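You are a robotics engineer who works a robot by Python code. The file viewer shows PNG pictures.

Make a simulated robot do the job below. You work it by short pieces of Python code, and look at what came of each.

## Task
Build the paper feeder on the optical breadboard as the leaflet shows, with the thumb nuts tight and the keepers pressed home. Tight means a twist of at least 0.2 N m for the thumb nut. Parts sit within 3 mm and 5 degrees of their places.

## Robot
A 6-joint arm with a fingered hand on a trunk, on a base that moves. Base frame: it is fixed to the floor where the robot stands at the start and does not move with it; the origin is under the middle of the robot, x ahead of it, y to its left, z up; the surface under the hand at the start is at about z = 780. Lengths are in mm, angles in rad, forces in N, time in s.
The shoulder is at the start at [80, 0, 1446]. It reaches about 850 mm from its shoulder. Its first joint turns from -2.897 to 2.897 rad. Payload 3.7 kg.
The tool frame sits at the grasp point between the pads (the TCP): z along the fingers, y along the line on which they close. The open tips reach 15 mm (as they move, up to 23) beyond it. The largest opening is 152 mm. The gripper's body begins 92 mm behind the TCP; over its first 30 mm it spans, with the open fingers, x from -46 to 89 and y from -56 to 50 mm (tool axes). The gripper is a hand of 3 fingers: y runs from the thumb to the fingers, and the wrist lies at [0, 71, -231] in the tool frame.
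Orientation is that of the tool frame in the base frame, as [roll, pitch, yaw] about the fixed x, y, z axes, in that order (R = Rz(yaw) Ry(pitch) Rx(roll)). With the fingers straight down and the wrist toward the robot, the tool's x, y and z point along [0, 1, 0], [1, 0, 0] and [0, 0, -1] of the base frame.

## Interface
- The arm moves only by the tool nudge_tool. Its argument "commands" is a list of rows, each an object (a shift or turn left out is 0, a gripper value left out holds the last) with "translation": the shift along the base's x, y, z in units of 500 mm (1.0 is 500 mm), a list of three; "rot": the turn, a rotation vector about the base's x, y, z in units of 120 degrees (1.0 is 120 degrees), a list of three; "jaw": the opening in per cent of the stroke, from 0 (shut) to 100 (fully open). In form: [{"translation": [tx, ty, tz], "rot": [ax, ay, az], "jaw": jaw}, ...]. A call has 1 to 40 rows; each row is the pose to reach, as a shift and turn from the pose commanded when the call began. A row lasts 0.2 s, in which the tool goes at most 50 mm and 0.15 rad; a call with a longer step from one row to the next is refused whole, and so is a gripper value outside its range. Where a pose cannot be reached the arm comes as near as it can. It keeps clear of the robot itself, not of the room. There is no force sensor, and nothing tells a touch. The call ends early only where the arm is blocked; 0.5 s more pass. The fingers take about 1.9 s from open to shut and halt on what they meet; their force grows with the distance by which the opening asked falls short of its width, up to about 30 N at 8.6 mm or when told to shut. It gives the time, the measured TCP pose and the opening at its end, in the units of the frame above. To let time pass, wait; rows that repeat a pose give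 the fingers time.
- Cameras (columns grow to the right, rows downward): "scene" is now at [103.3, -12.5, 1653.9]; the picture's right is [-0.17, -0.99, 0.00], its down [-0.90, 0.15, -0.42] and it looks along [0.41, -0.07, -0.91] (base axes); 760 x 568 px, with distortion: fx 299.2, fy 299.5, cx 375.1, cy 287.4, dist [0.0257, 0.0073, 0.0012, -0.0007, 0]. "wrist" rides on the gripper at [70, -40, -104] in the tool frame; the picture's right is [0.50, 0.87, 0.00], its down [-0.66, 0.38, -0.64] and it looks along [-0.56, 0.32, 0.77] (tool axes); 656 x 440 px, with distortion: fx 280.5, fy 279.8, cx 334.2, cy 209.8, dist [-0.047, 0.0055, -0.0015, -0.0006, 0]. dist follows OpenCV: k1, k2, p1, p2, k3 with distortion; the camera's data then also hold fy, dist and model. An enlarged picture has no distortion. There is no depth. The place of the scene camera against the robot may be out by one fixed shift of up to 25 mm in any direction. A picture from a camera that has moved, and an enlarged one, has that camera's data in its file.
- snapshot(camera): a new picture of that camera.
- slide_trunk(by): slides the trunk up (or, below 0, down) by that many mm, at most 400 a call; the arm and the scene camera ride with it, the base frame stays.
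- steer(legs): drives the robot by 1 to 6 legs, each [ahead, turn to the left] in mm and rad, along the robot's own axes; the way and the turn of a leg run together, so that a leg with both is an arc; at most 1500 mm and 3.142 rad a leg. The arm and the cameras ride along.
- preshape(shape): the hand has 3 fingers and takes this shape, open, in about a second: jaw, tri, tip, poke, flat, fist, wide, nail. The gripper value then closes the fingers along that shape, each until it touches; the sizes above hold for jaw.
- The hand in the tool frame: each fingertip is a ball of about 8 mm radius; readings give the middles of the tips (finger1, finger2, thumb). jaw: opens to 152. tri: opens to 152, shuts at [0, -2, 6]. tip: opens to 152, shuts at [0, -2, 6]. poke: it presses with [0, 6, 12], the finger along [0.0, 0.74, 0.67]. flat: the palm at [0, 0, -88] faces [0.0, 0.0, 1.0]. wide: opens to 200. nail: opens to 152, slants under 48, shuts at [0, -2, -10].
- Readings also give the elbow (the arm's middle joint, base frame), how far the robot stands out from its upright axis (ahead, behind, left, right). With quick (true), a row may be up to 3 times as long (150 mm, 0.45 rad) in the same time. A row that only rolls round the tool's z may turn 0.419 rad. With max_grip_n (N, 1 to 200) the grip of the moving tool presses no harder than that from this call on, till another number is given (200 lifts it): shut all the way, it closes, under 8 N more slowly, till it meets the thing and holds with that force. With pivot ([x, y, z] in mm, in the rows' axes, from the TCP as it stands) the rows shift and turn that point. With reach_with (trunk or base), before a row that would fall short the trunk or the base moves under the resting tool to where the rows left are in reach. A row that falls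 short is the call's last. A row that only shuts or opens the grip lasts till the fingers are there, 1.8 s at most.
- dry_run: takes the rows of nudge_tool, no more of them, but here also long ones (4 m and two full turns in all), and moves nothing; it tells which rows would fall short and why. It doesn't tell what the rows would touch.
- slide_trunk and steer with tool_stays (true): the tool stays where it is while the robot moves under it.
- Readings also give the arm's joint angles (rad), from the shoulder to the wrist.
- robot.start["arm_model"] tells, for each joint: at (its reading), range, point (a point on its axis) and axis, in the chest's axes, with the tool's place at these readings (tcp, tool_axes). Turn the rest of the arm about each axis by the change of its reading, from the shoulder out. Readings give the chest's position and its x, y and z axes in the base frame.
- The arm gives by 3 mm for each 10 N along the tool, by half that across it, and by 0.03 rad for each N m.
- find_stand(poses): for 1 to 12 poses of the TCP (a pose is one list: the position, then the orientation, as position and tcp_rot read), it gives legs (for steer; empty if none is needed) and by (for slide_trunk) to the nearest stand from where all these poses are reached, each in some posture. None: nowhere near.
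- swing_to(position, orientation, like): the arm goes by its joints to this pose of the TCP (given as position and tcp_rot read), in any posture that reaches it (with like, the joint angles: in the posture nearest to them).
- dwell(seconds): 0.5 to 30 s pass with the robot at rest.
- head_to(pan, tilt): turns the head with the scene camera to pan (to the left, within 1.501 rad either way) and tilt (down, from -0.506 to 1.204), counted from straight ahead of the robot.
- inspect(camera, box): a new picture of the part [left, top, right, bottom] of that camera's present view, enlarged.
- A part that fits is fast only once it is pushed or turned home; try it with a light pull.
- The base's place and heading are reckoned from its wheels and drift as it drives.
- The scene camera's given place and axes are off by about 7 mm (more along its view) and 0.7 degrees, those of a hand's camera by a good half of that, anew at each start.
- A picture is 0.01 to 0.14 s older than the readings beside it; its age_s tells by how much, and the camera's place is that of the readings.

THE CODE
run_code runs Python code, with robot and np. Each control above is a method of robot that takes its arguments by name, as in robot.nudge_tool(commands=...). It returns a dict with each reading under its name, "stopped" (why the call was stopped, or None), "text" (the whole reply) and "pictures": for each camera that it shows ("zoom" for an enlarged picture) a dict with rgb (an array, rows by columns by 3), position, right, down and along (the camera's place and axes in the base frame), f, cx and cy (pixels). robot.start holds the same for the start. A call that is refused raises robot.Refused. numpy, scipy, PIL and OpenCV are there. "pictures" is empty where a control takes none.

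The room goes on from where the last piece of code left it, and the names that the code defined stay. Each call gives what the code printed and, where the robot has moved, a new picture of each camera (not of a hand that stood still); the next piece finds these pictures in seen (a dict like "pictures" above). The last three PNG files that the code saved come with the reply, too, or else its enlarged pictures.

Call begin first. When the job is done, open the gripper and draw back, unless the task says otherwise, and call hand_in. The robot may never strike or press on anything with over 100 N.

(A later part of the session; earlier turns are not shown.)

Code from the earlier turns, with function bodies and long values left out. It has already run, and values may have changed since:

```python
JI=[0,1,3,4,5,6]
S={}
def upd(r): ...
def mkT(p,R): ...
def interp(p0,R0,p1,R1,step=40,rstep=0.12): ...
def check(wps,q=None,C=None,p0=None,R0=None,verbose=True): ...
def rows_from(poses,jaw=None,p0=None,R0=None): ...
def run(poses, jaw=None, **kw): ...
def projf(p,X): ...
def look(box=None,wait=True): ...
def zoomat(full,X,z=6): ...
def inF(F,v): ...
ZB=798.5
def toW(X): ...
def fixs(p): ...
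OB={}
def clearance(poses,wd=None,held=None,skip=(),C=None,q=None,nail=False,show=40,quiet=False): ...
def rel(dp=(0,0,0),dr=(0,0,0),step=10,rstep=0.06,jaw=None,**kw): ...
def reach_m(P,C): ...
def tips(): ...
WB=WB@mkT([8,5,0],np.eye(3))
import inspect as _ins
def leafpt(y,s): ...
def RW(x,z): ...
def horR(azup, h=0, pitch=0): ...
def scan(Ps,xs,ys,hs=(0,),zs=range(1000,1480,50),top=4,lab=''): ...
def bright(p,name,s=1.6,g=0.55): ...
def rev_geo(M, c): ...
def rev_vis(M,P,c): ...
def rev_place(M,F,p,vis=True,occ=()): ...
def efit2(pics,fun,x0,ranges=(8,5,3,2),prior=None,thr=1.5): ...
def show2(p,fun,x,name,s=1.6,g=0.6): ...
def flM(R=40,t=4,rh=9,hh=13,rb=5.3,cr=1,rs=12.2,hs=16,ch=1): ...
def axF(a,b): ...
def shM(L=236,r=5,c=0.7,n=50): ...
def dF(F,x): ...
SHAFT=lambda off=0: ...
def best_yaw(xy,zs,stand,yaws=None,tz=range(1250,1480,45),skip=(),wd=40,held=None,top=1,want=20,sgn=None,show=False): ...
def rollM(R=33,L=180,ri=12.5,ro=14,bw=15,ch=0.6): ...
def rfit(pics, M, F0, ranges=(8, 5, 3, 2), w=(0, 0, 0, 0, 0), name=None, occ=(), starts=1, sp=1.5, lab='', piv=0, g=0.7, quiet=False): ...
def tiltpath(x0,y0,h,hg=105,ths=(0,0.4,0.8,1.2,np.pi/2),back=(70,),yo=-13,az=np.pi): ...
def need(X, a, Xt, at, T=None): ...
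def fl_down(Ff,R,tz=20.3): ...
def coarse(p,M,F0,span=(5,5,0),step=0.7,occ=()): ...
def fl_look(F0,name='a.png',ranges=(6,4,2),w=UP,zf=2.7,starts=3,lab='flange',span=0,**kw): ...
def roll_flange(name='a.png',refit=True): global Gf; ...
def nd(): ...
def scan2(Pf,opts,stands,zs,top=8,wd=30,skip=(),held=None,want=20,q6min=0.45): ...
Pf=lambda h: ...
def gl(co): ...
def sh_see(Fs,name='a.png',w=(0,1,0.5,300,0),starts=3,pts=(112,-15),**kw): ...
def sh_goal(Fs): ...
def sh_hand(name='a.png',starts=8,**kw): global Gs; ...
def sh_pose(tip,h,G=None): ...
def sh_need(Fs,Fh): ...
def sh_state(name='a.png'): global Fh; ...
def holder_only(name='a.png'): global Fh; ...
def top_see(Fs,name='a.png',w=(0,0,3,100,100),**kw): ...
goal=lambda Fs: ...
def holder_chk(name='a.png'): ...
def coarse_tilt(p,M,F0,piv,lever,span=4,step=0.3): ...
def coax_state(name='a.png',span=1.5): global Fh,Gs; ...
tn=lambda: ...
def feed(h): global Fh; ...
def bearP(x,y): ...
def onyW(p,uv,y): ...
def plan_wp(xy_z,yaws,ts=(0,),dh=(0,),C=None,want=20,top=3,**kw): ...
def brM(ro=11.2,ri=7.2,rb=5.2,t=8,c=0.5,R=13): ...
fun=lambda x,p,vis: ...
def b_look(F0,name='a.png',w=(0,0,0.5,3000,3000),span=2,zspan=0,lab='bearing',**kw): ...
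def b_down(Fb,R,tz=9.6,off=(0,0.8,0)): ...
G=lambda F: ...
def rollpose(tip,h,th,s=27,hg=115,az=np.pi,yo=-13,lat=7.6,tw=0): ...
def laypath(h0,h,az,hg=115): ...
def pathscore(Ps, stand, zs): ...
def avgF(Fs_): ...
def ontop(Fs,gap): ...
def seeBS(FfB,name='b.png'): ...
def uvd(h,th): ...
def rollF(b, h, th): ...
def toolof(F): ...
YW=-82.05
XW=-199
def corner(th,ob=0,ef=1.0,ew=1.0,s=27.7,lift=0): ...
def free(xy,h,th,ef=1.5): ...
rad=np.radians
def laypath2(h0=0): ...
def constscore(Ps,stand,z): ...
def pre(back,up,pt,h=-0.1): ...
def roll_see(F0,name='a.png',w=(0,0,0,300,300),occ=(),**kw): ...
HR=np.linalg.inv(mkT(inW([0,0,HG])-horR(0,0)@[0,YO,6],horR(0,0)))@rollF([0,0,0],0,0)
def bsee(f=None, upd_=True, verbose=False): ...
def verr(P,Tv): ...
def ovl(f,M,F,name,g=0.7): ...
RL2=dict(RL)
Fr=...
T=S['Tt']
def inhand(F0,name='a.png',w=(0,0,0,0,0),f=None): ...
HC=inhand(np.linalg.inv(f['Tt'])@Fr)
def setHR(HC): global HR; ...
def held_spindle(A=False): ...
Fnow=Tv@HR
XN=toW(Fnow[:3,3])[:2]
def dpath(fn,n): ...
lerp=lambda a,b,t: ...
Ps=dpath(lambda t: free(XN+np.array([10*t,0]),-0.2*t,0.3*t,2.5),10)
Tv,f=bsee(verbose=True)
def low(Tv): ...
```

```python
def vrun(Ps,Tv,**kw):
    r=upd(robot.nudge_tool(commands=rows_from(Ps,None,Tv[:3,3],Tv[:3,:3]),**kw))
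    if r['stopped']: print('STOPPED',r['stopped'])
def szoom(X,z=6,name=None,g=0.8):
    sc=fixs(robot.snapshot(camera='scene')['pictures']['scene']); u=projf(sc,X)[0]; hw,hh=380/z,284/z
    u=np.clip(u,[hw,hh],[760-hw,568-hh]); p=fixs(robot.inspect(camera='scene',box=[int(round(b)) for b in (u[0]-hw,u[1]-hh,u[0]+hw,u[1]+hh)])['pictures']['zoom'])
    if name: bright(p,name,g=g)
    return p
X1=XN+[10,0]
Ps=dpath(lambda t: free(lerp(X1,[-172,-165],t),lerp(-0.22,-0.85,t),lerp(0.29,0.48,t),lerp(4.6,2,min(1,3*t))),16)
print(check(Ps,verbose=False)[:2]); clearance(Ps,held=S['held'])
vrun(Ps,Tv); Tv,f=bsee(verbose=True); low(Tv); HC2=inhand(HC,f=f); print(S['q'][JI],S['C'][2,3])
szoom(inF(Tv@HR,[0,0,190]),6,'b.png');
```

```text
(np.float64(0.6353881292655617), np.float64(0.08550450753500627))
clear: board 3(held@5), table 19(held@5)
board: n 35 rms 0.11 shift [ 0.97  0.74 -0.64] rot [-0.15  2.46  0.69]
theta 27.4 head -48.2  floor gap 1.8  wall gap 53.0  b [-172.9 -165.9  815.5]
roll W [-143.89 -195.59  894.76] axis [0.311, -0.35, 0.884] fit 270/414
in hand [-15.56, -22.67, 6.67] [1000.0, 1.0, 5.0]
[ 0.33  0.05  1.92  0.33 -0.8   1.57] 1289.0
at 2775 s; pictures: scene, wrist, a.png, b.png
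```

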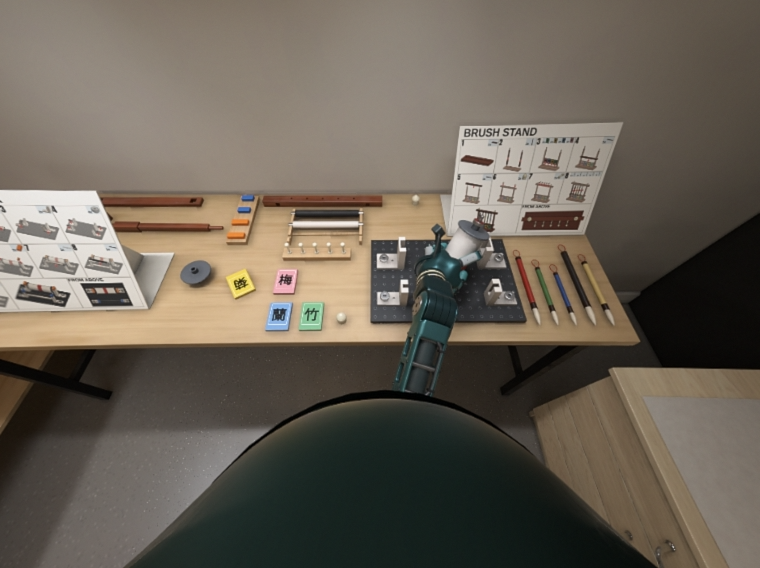

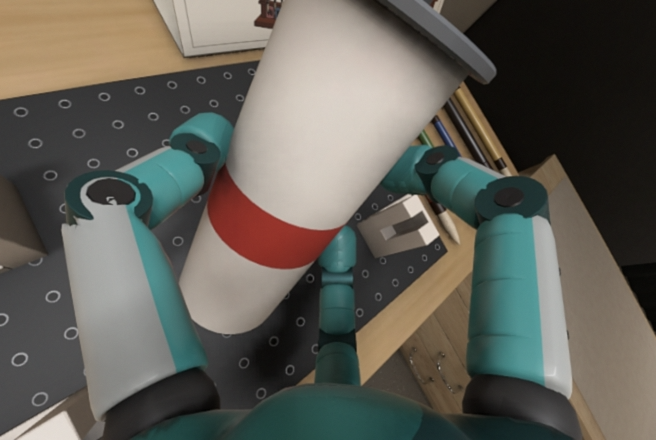

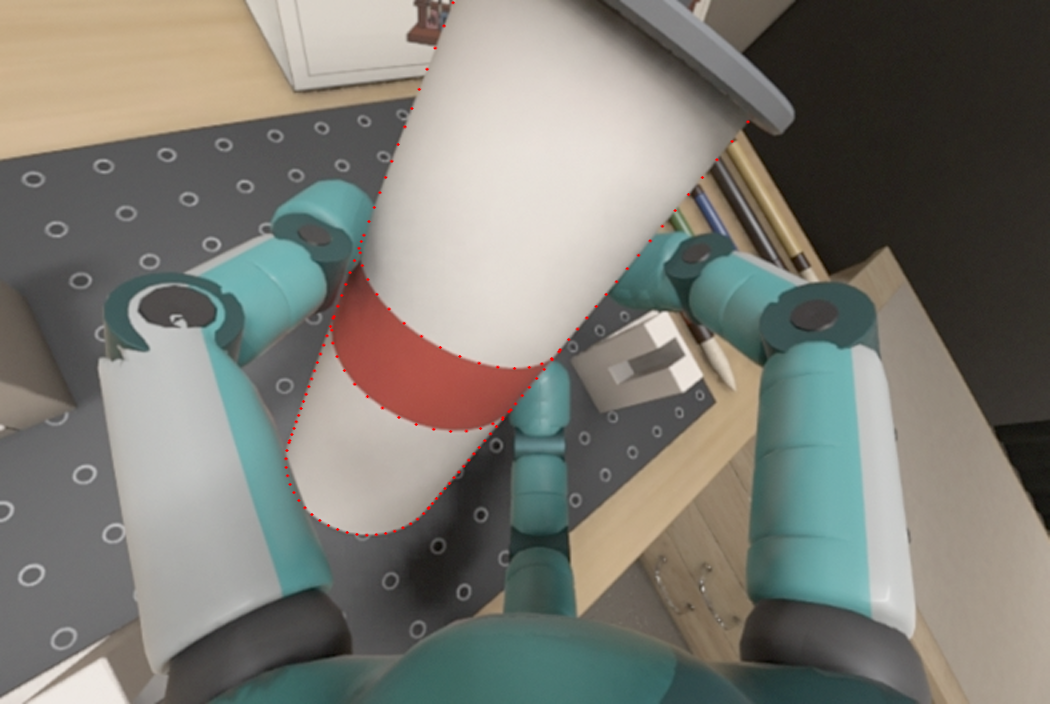

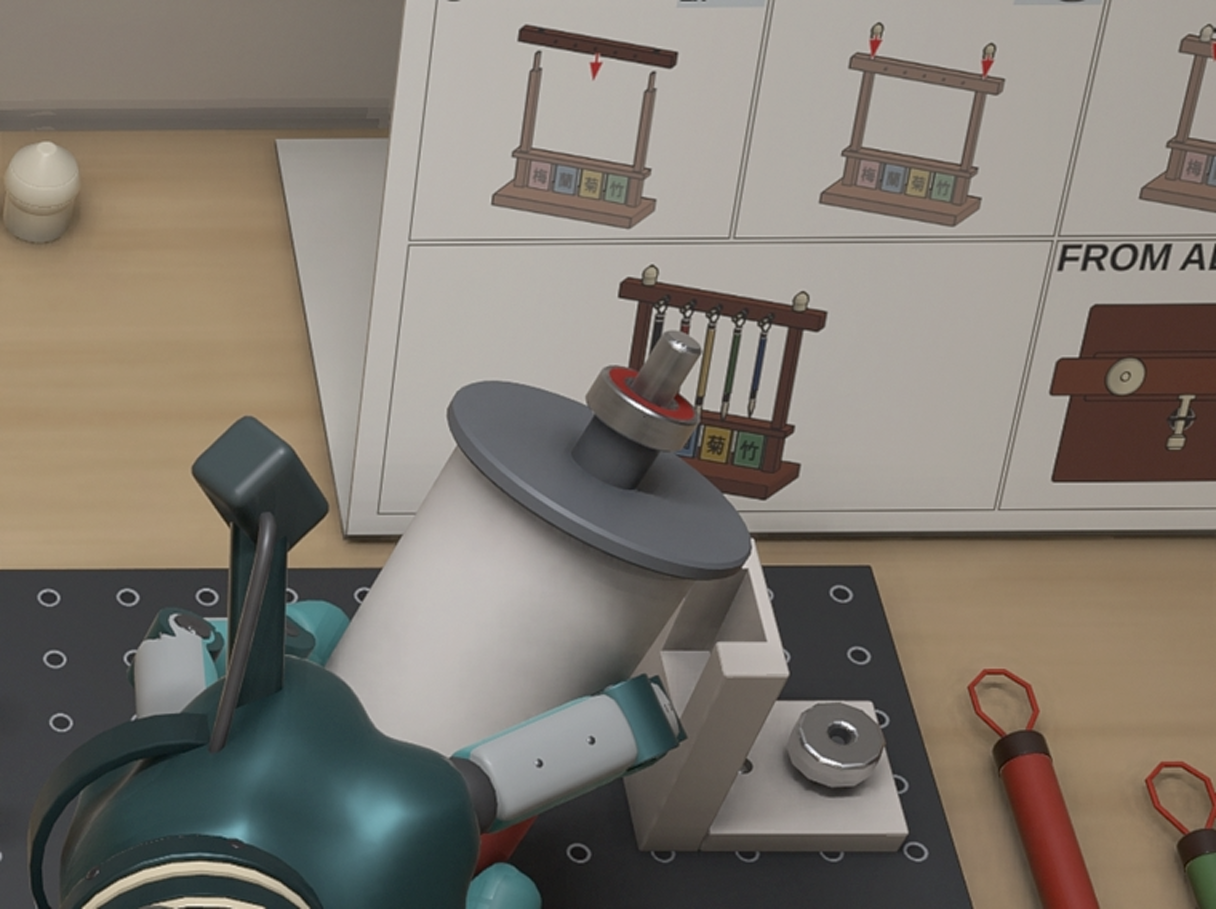

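```python
def st_of(Tv):
    F=np.linalg.inv(WB)@Tv@HR; u=F[:3,2]; b=F[:3,3]; th=np.arccos(u[2]); return b[:2],np.arctan2(u[1],u[0]),th,b[2]-ZB-32.9*np.sin(th)
xy,h_,th_,ef_=st_of(Tv)
th1=rad(38); xy1=[XW,YW-8-32.9*np.cos(th1)]
Ps=dpath(lambda t: free(lerp(xy,xy1,t),lerp(h_,-np.pi/2+0.06,t),lerp(th_,th1,t),lerp(ef_,1.8,t)),18)
print(check(Ps,verbose=False)); clearance(Ps,held=S['held'])
Pn=[toolof(corner(rad(a))) for a in (40,45,50,54,58,62)]; print([round(float(reach_m(P,S['C'])[0]),2) for P in Pn])
```

```text
(np.float64(0.29793305226922406), np.float64(0.08654109493932527), array([-0.02,  0.16,  0.  ,  1.9 , -0.66, -1.19,  2.7 ]))
clear: board 3(held@0), SL 9(held@17), table 19(held@0)
[0.23, 0.26, 0.28, 0.29, 0.31, 0.32]
at 2775 s; pictures: none, as the robot has not moved
```

```python
vrun(Ps,Tv); Tv,f=bsee(verbose=True); low(Tv); HC2=inhand(HC,f=f); print(S['q'][JI],S['C'][2,3])
szoom(inF(Tv@HR,[0,0,190]),6,'b.png'); szoom(inF(Tv@HR,[0,0,0]),6,'c.png');
```

```text
board: n 36 rms 0.06 shift [ 0.7   0.47 -0.69] rot [0.22 3.42 0.44]
theta 38.0 head -86.7  floor gap -0.3  wall gap 6.6  b [-200.5 -114.6  818.4]
roll W [-195.77 -169.27  888.86] axis [0.037, -0.627, 0.778] fit 267/414
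in hand [-15.58, -22.83, 6.68] [1000.0, 0.0, 14.0]
[-0.03  0.17  1.89 -0.67 -1.2   2.71] 1289.0
at 2779 s; pictures: scene, wrist, a.png, b.png, c.png
```

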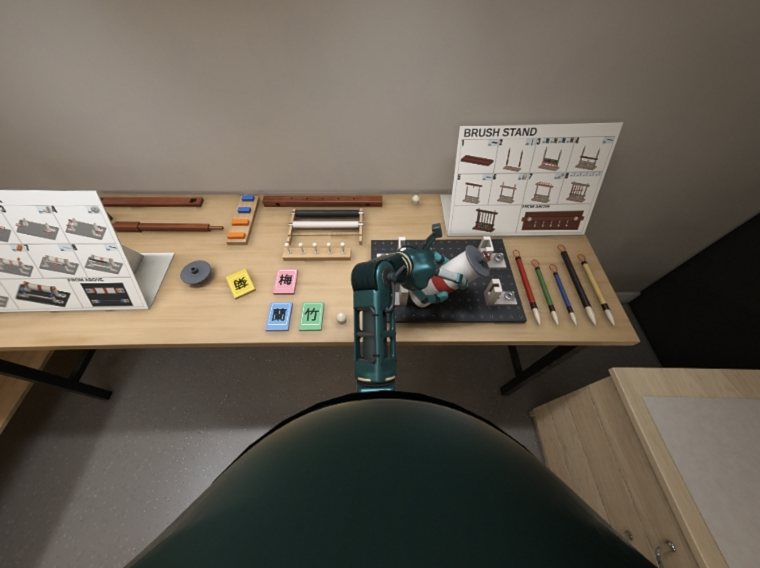

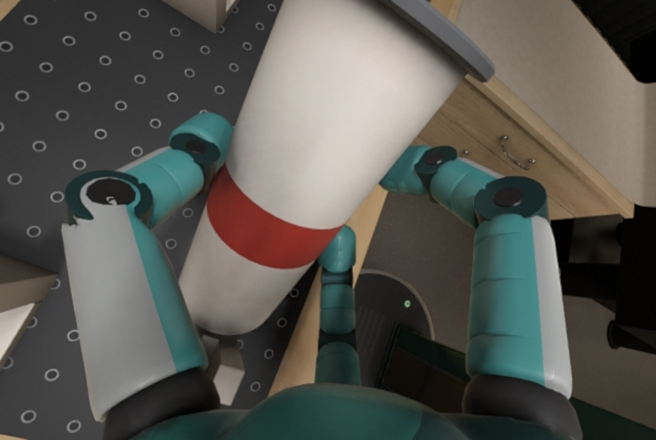

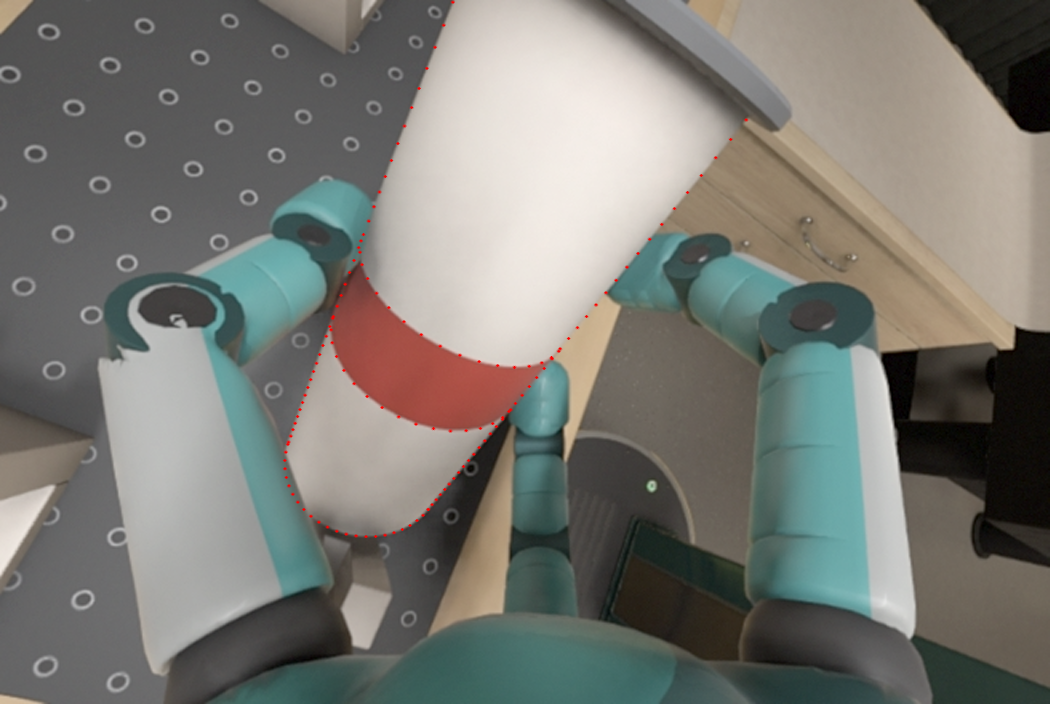

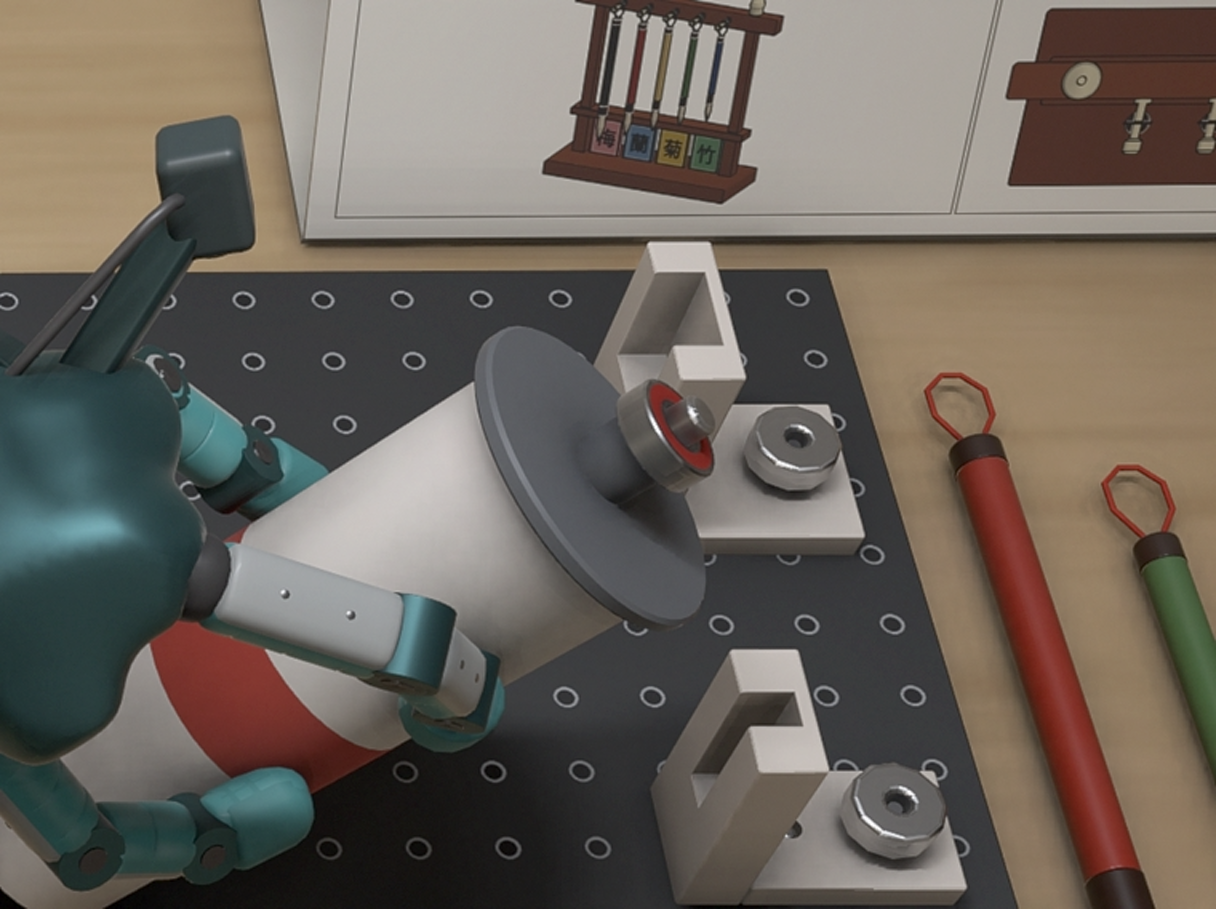

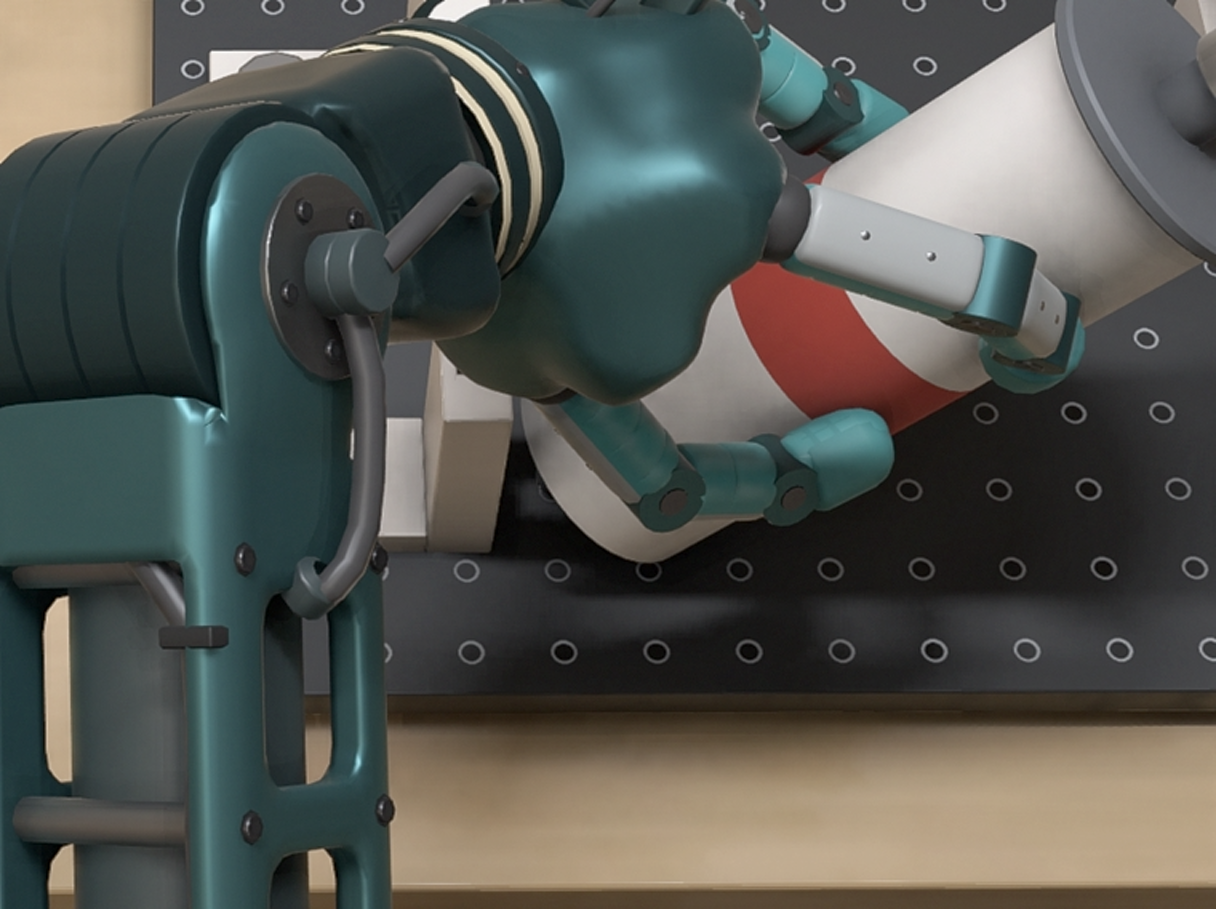

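```python
HC=HC2; setHR(HC); low(Tv)
def step_to(F1,n=4,name='b.png',refit=True):
    global Tv,f,HC
    P1=toolof(F1); Ps=interp(Tv[:3,3],Tv[:3,:3],P1[0],P1[1],3,0.02)
    vrun(Ps,Tv); Tv,f=bsee()
    if refit: HC=inhand(HC,name=None,f=f); setHR(HC)
    low(Tv)
    if name: return szoom(inF(Tv@HR,[0,0,200]),9,name)
step_to(corner(rad(41),0.03,0.8,1.5),name='a.png')
step_to(corner(rad(45),0.02,0.6,0.7),name='b.png')
step_to(corner(rad(48),0.0,0.6,0.7),name='c.png');
```

```text
theta 38.9 head -86.9  floor gap 0.1  wall gap 5.7  b [-199.7 -113.4  819.3]
roll W [-195.31 -167.8   890.03] axis [0.027, -0.654, 0.756] fit 267/414
in hand [-15.6, -22.83, 6.7] [1000.0, 1.0, 15.0]
theta 41.0 head -87.7  floor gap 1.9  wall gap 2.7  b [-198.8 -109.6  822. ]
roll W [-195.96 -168.9   885.55] axis [0.011, -0.705, 0.709] fit 270/414
in hand [-15.58, -22.85, 6.74] [1000.0, 0.0, 14.0]
theta 44.9 head -89.3  floor gap 0.4  wall gap 0.8  b [-198.1 -106.2  822.1]
roll W [-197.83 -171.02  882.87] axis [0.005, -0.744, 0.668] fit 272/414
in hand [-15.59, -22.86, 6.78] [1000.0, 1.0, 13.0]
theta 48.0 head -89.8  floor gap 0.2  wall gap 0.6  b [-199.5 -104.7  823.2]
at 2784 s; pictures: scene, wrist, a.png, b.png, c.png
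```

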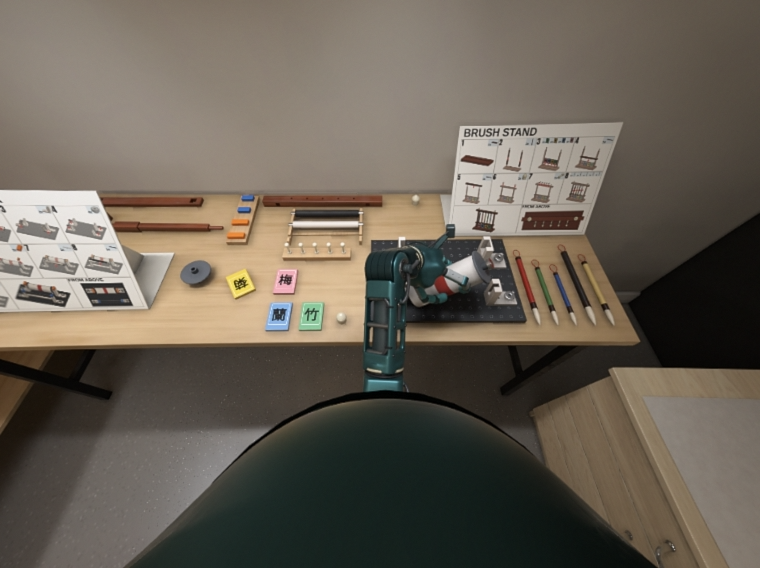

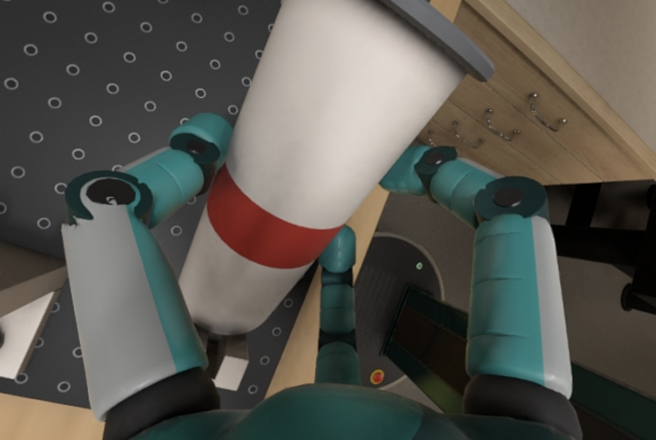

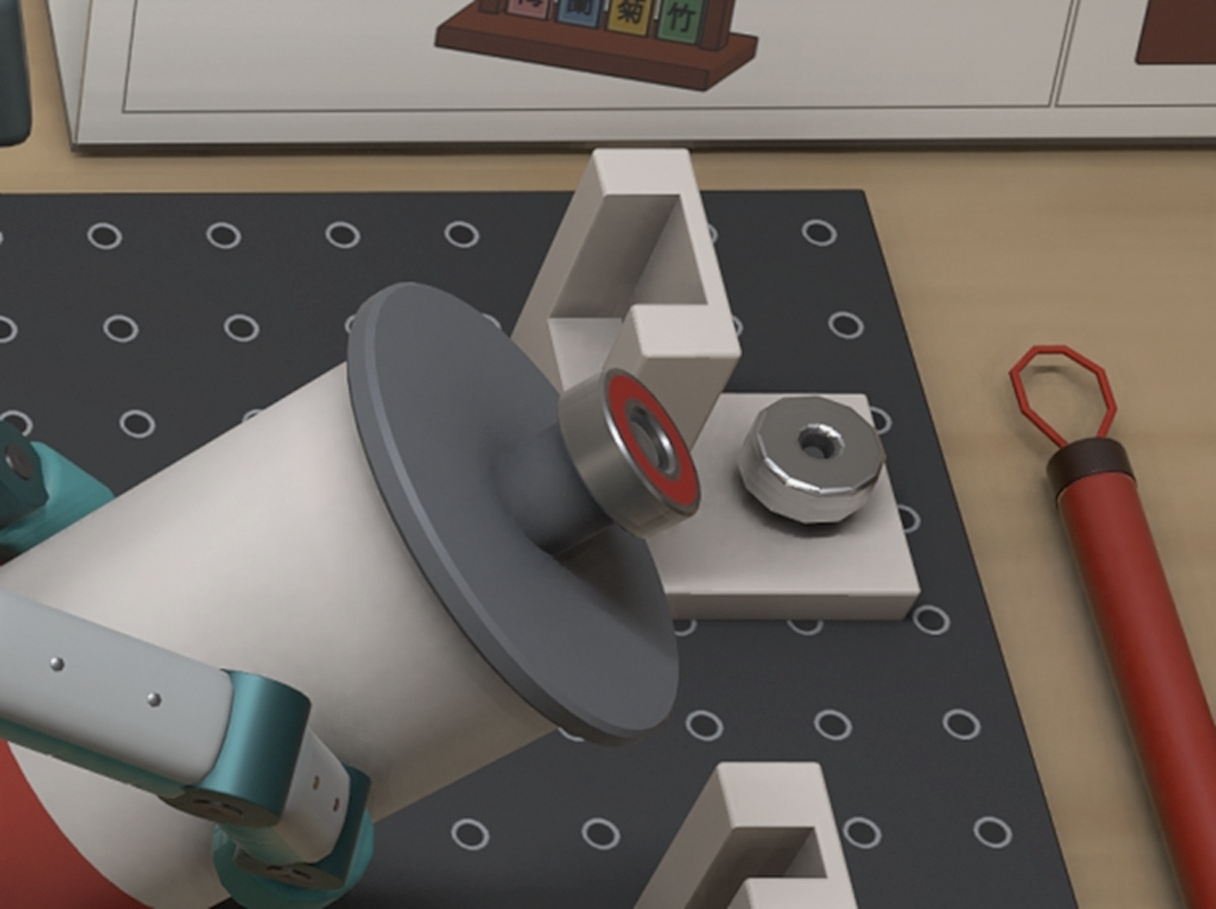

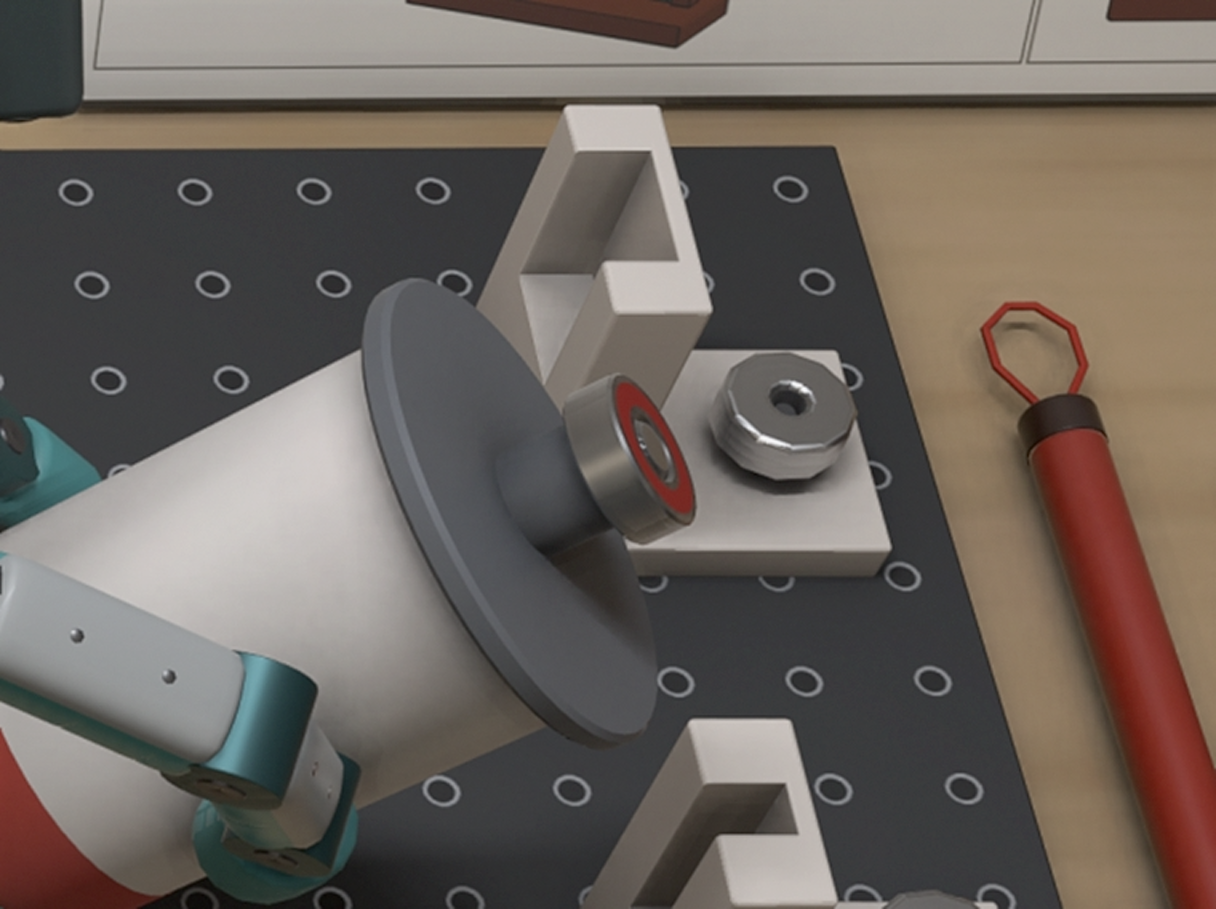

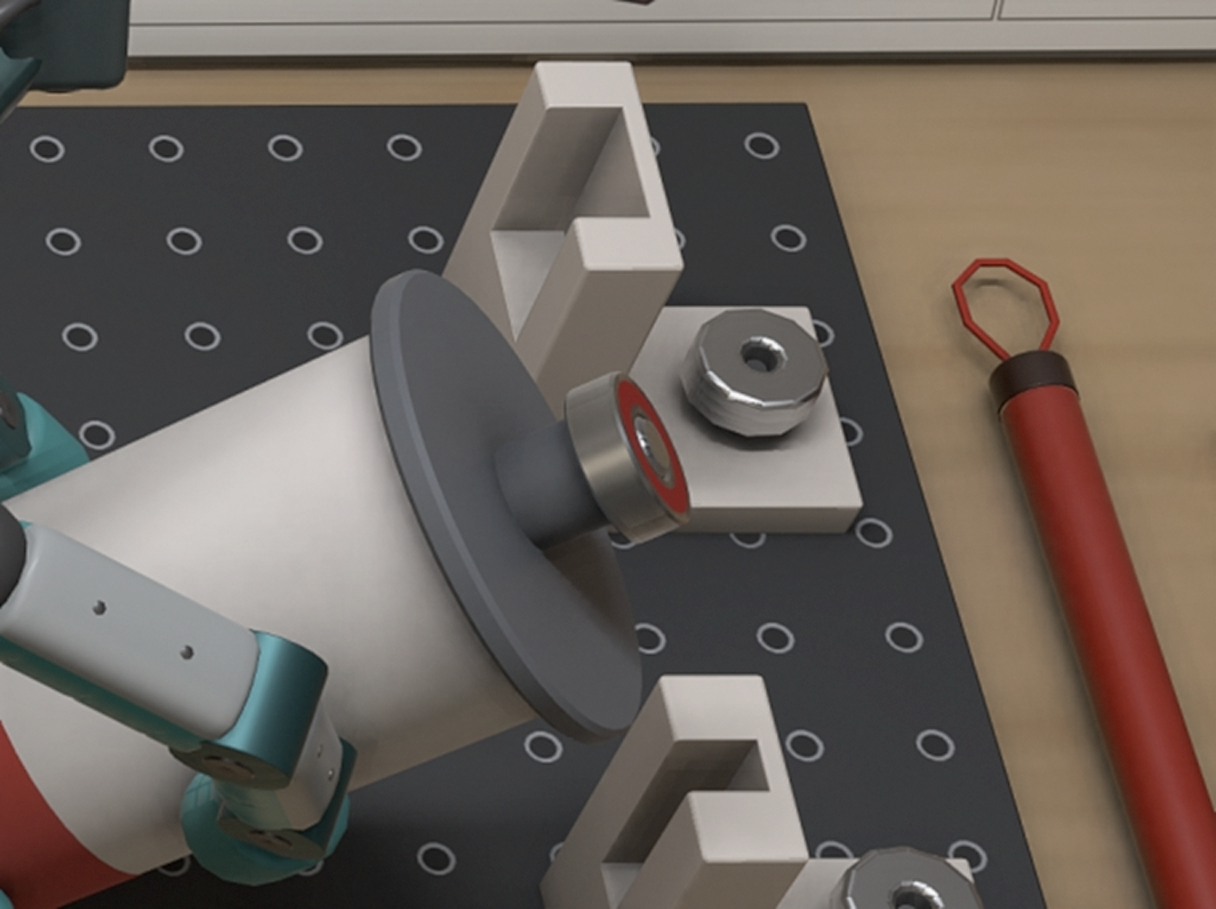

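```python
step_to(corner(rad(51),0.0,0.0,0.1,s=27),name='a.png')
step_to(corner(rad(54.5),0.0,0.0,0.1,s=27),name='b.png')
step_to(corner(rad(58),0.0,0.2,0.1,s=27),name='c.png');
```

```text
roll W [-197.25 -171.61  880.92] axis [-0.002, -0.775, 0.632] fit 270/414
in hand [-15.6, -22.86, 6.89] [1000.0, 0.0, 9.0]
theta 50.7 head -90.3  floor gap 0.3  wall gap -0.3  b [-197.9 -102.5  824.2]
roll W [-197.49 -174.23  876.85] axis [0.003, -0.816, 0.578] fit 272/414
in hand [-15.52, -22.96, 6.91] [1000.0, 2.0, 9.0]
theta 54.6 head -89.9  floor gap 0.1  wall gap 0.6  b [-199.1 -101.7  825.4]
roll W [-198.45 -178.08  874.06] axis [-0.003, -0.848, 0.53] fit 273/414
in hand [-15.42, -23.0, 6.89] [1000.0, 2.0, 10.0]
theta 57.9 head -90.3  floor gap 0.1  wall gap 3.1  b [-199.1 -102.7  826.5]
at 2788 s; pictures: scene, wrist, a.png, b.png, c.png
```

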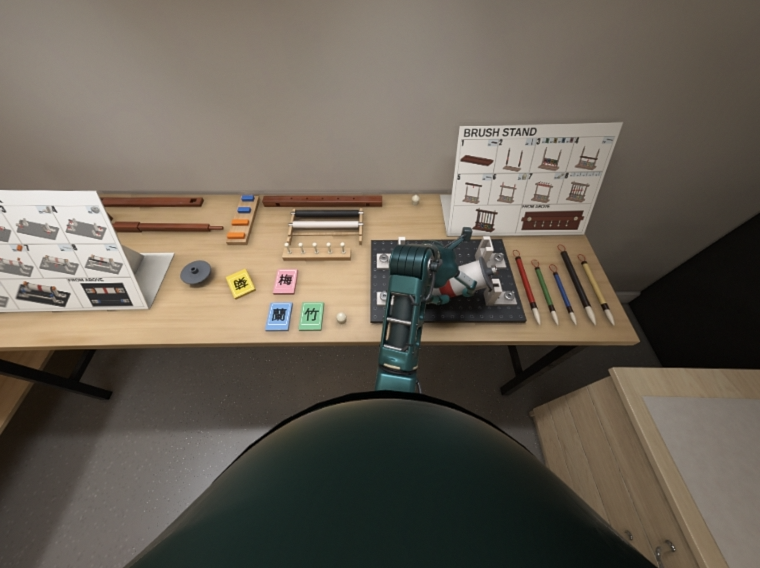

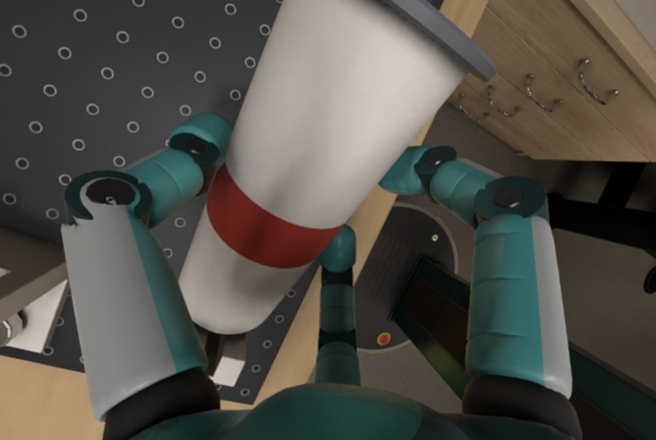

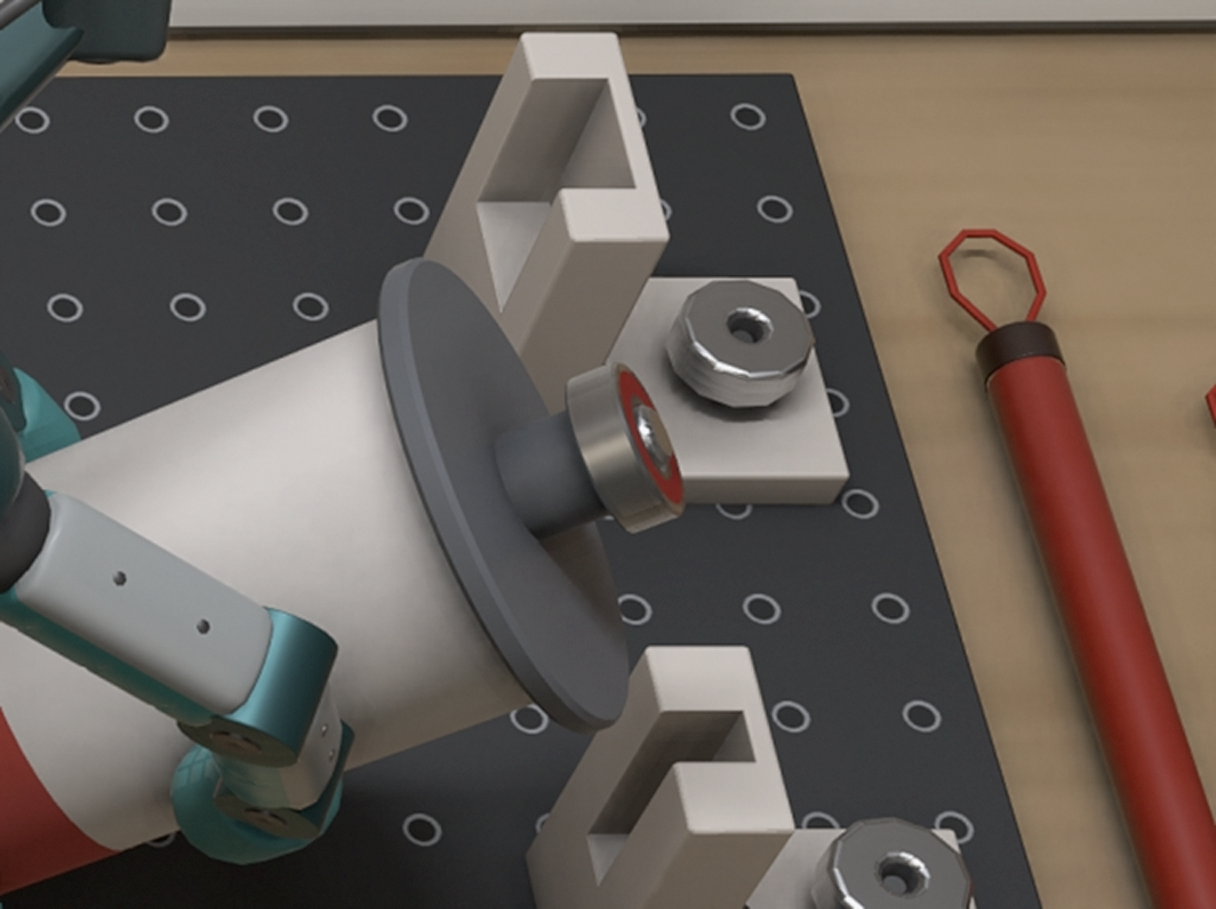

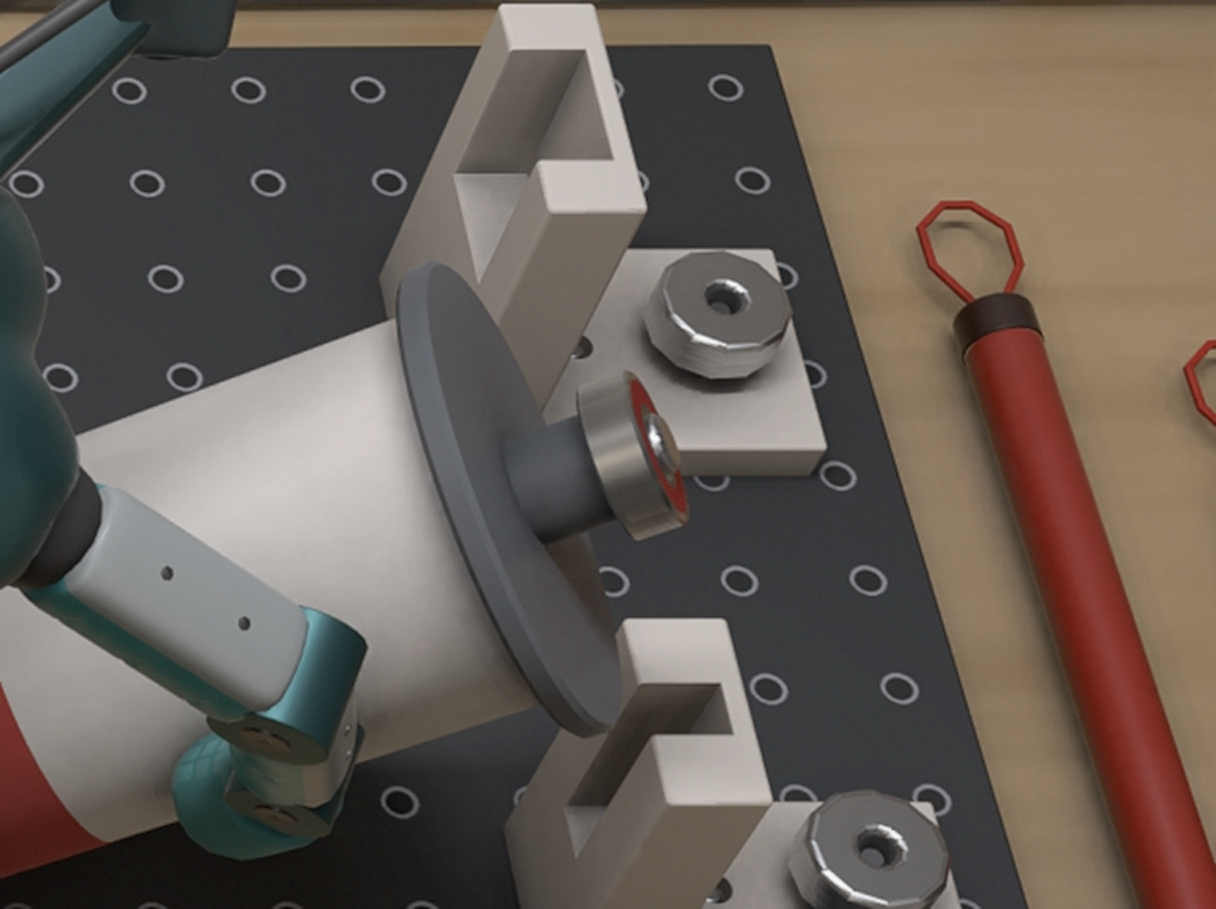

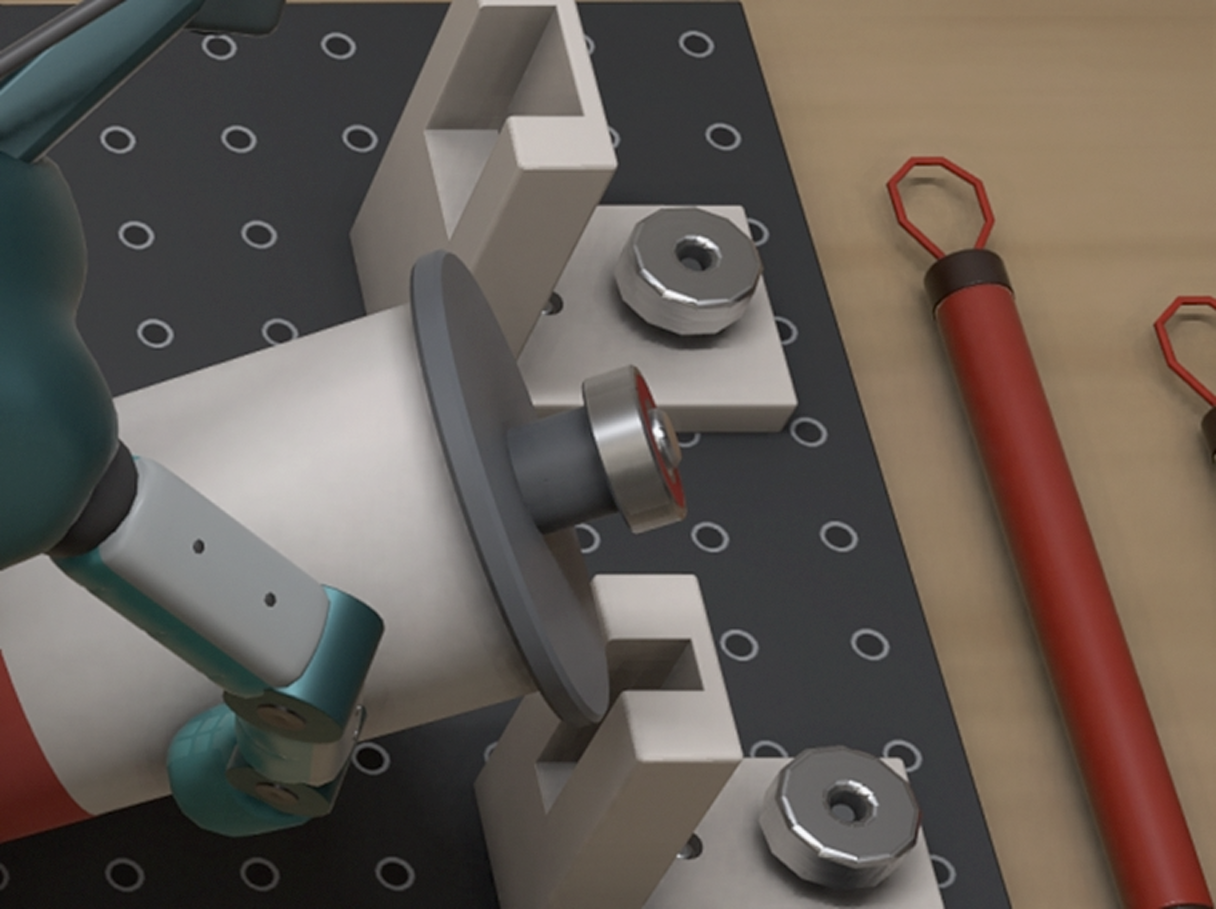

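```python
S['held']=held_spindle()
plan=[(62,0,0.8),(66,7,1.2),(70,15,1.5),(74,19,1.5),(78,19,2),(82,19,2),(86,19,6),(90,19,12)]
for a,o,e in plan:
    P=toolof(corner(rad(a),rad(o),e,0.3,s=27)); print(a,end=' '); clearance([P],held=S['held'],skip=('table',),show=25)
for (a,o,e),n in zip(plan[:4],[None,'a.png','b.png','c.png']): step_to(corner(rad(a),rad(o),e,0.3,s=27),name=n)
```

```text
62 clear: board 2(held@0), SL 7(held@0), SR 13(held@0)
66 clear: board 2(held@0), SR 5(held@0), SL 10(held@0)
70 clear: board 2(held@0), SR 8(held@0), SL 11(held@0)
74 clear: board 2(held@0), SL 12(held@0), SR 13(held@0), TR 17(held@0)
78 clear: board 2(held@0), SR 12(held@0), TR 14(held@0), SL 15(held@0)
82 clear: board 2(held@0), SR 12(held@0), TR 13(held@0), SL 17(held@0)
86 clear: board 6(held@0), SR 12(held@0), TR 12(held@0), SL 20(held@0)
90 clear: board 5(held@0), TR 12(held@0), SR 12(held@0), SL 22(held@0)
roll W [-197.69 -182.12  869.73] axis [0.004, -0.884, 0.468] fit 273/414
in hand [-15.57, -23.07, 7.07] [1000.0, 1.0, 7.0]
theta 62.0 head -89.8  floor gap 0.2  wall gap 6.1  b [-198.8 -103.6  827.7]
roll W [-184.91 -186.09  866.68] axis [0.112, -0.906, 0.409] fit 269/414
in hand [-15.57, -23.15, 7.04] [1000.0, 1.0, 2.0]
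theta 65.8 head -83.0  floor gap 1.5  wall gap 7.9  b [-195.2 -103.9  830. ]
roll W [-170.95 -187.69  862.05] axis [0.242, -0.907, 0.344] fit 271/414
in hand [-15.51, -23.16, 7.02] [1000.0, 2.0, 2.0]
theta 69.8 head -75.2  floor gap 2.0  wall gap 9.8  b [-193.  -105.7  831.4]
roll W [-162.32 -187.7   855.35] axis [0.321, -0.908, 0.27] fit 277/414
in hand [-15.52, -23.18, 7.07] [1000.0, 2.0, 2.0]
theta 74.3 head -70.6  floor gap 0.6  wall gap 9.7  b [-191.6 -105.5  830.8]
at 2798 s; pictures: scene, wrist, a.png, b.png, c.png
```

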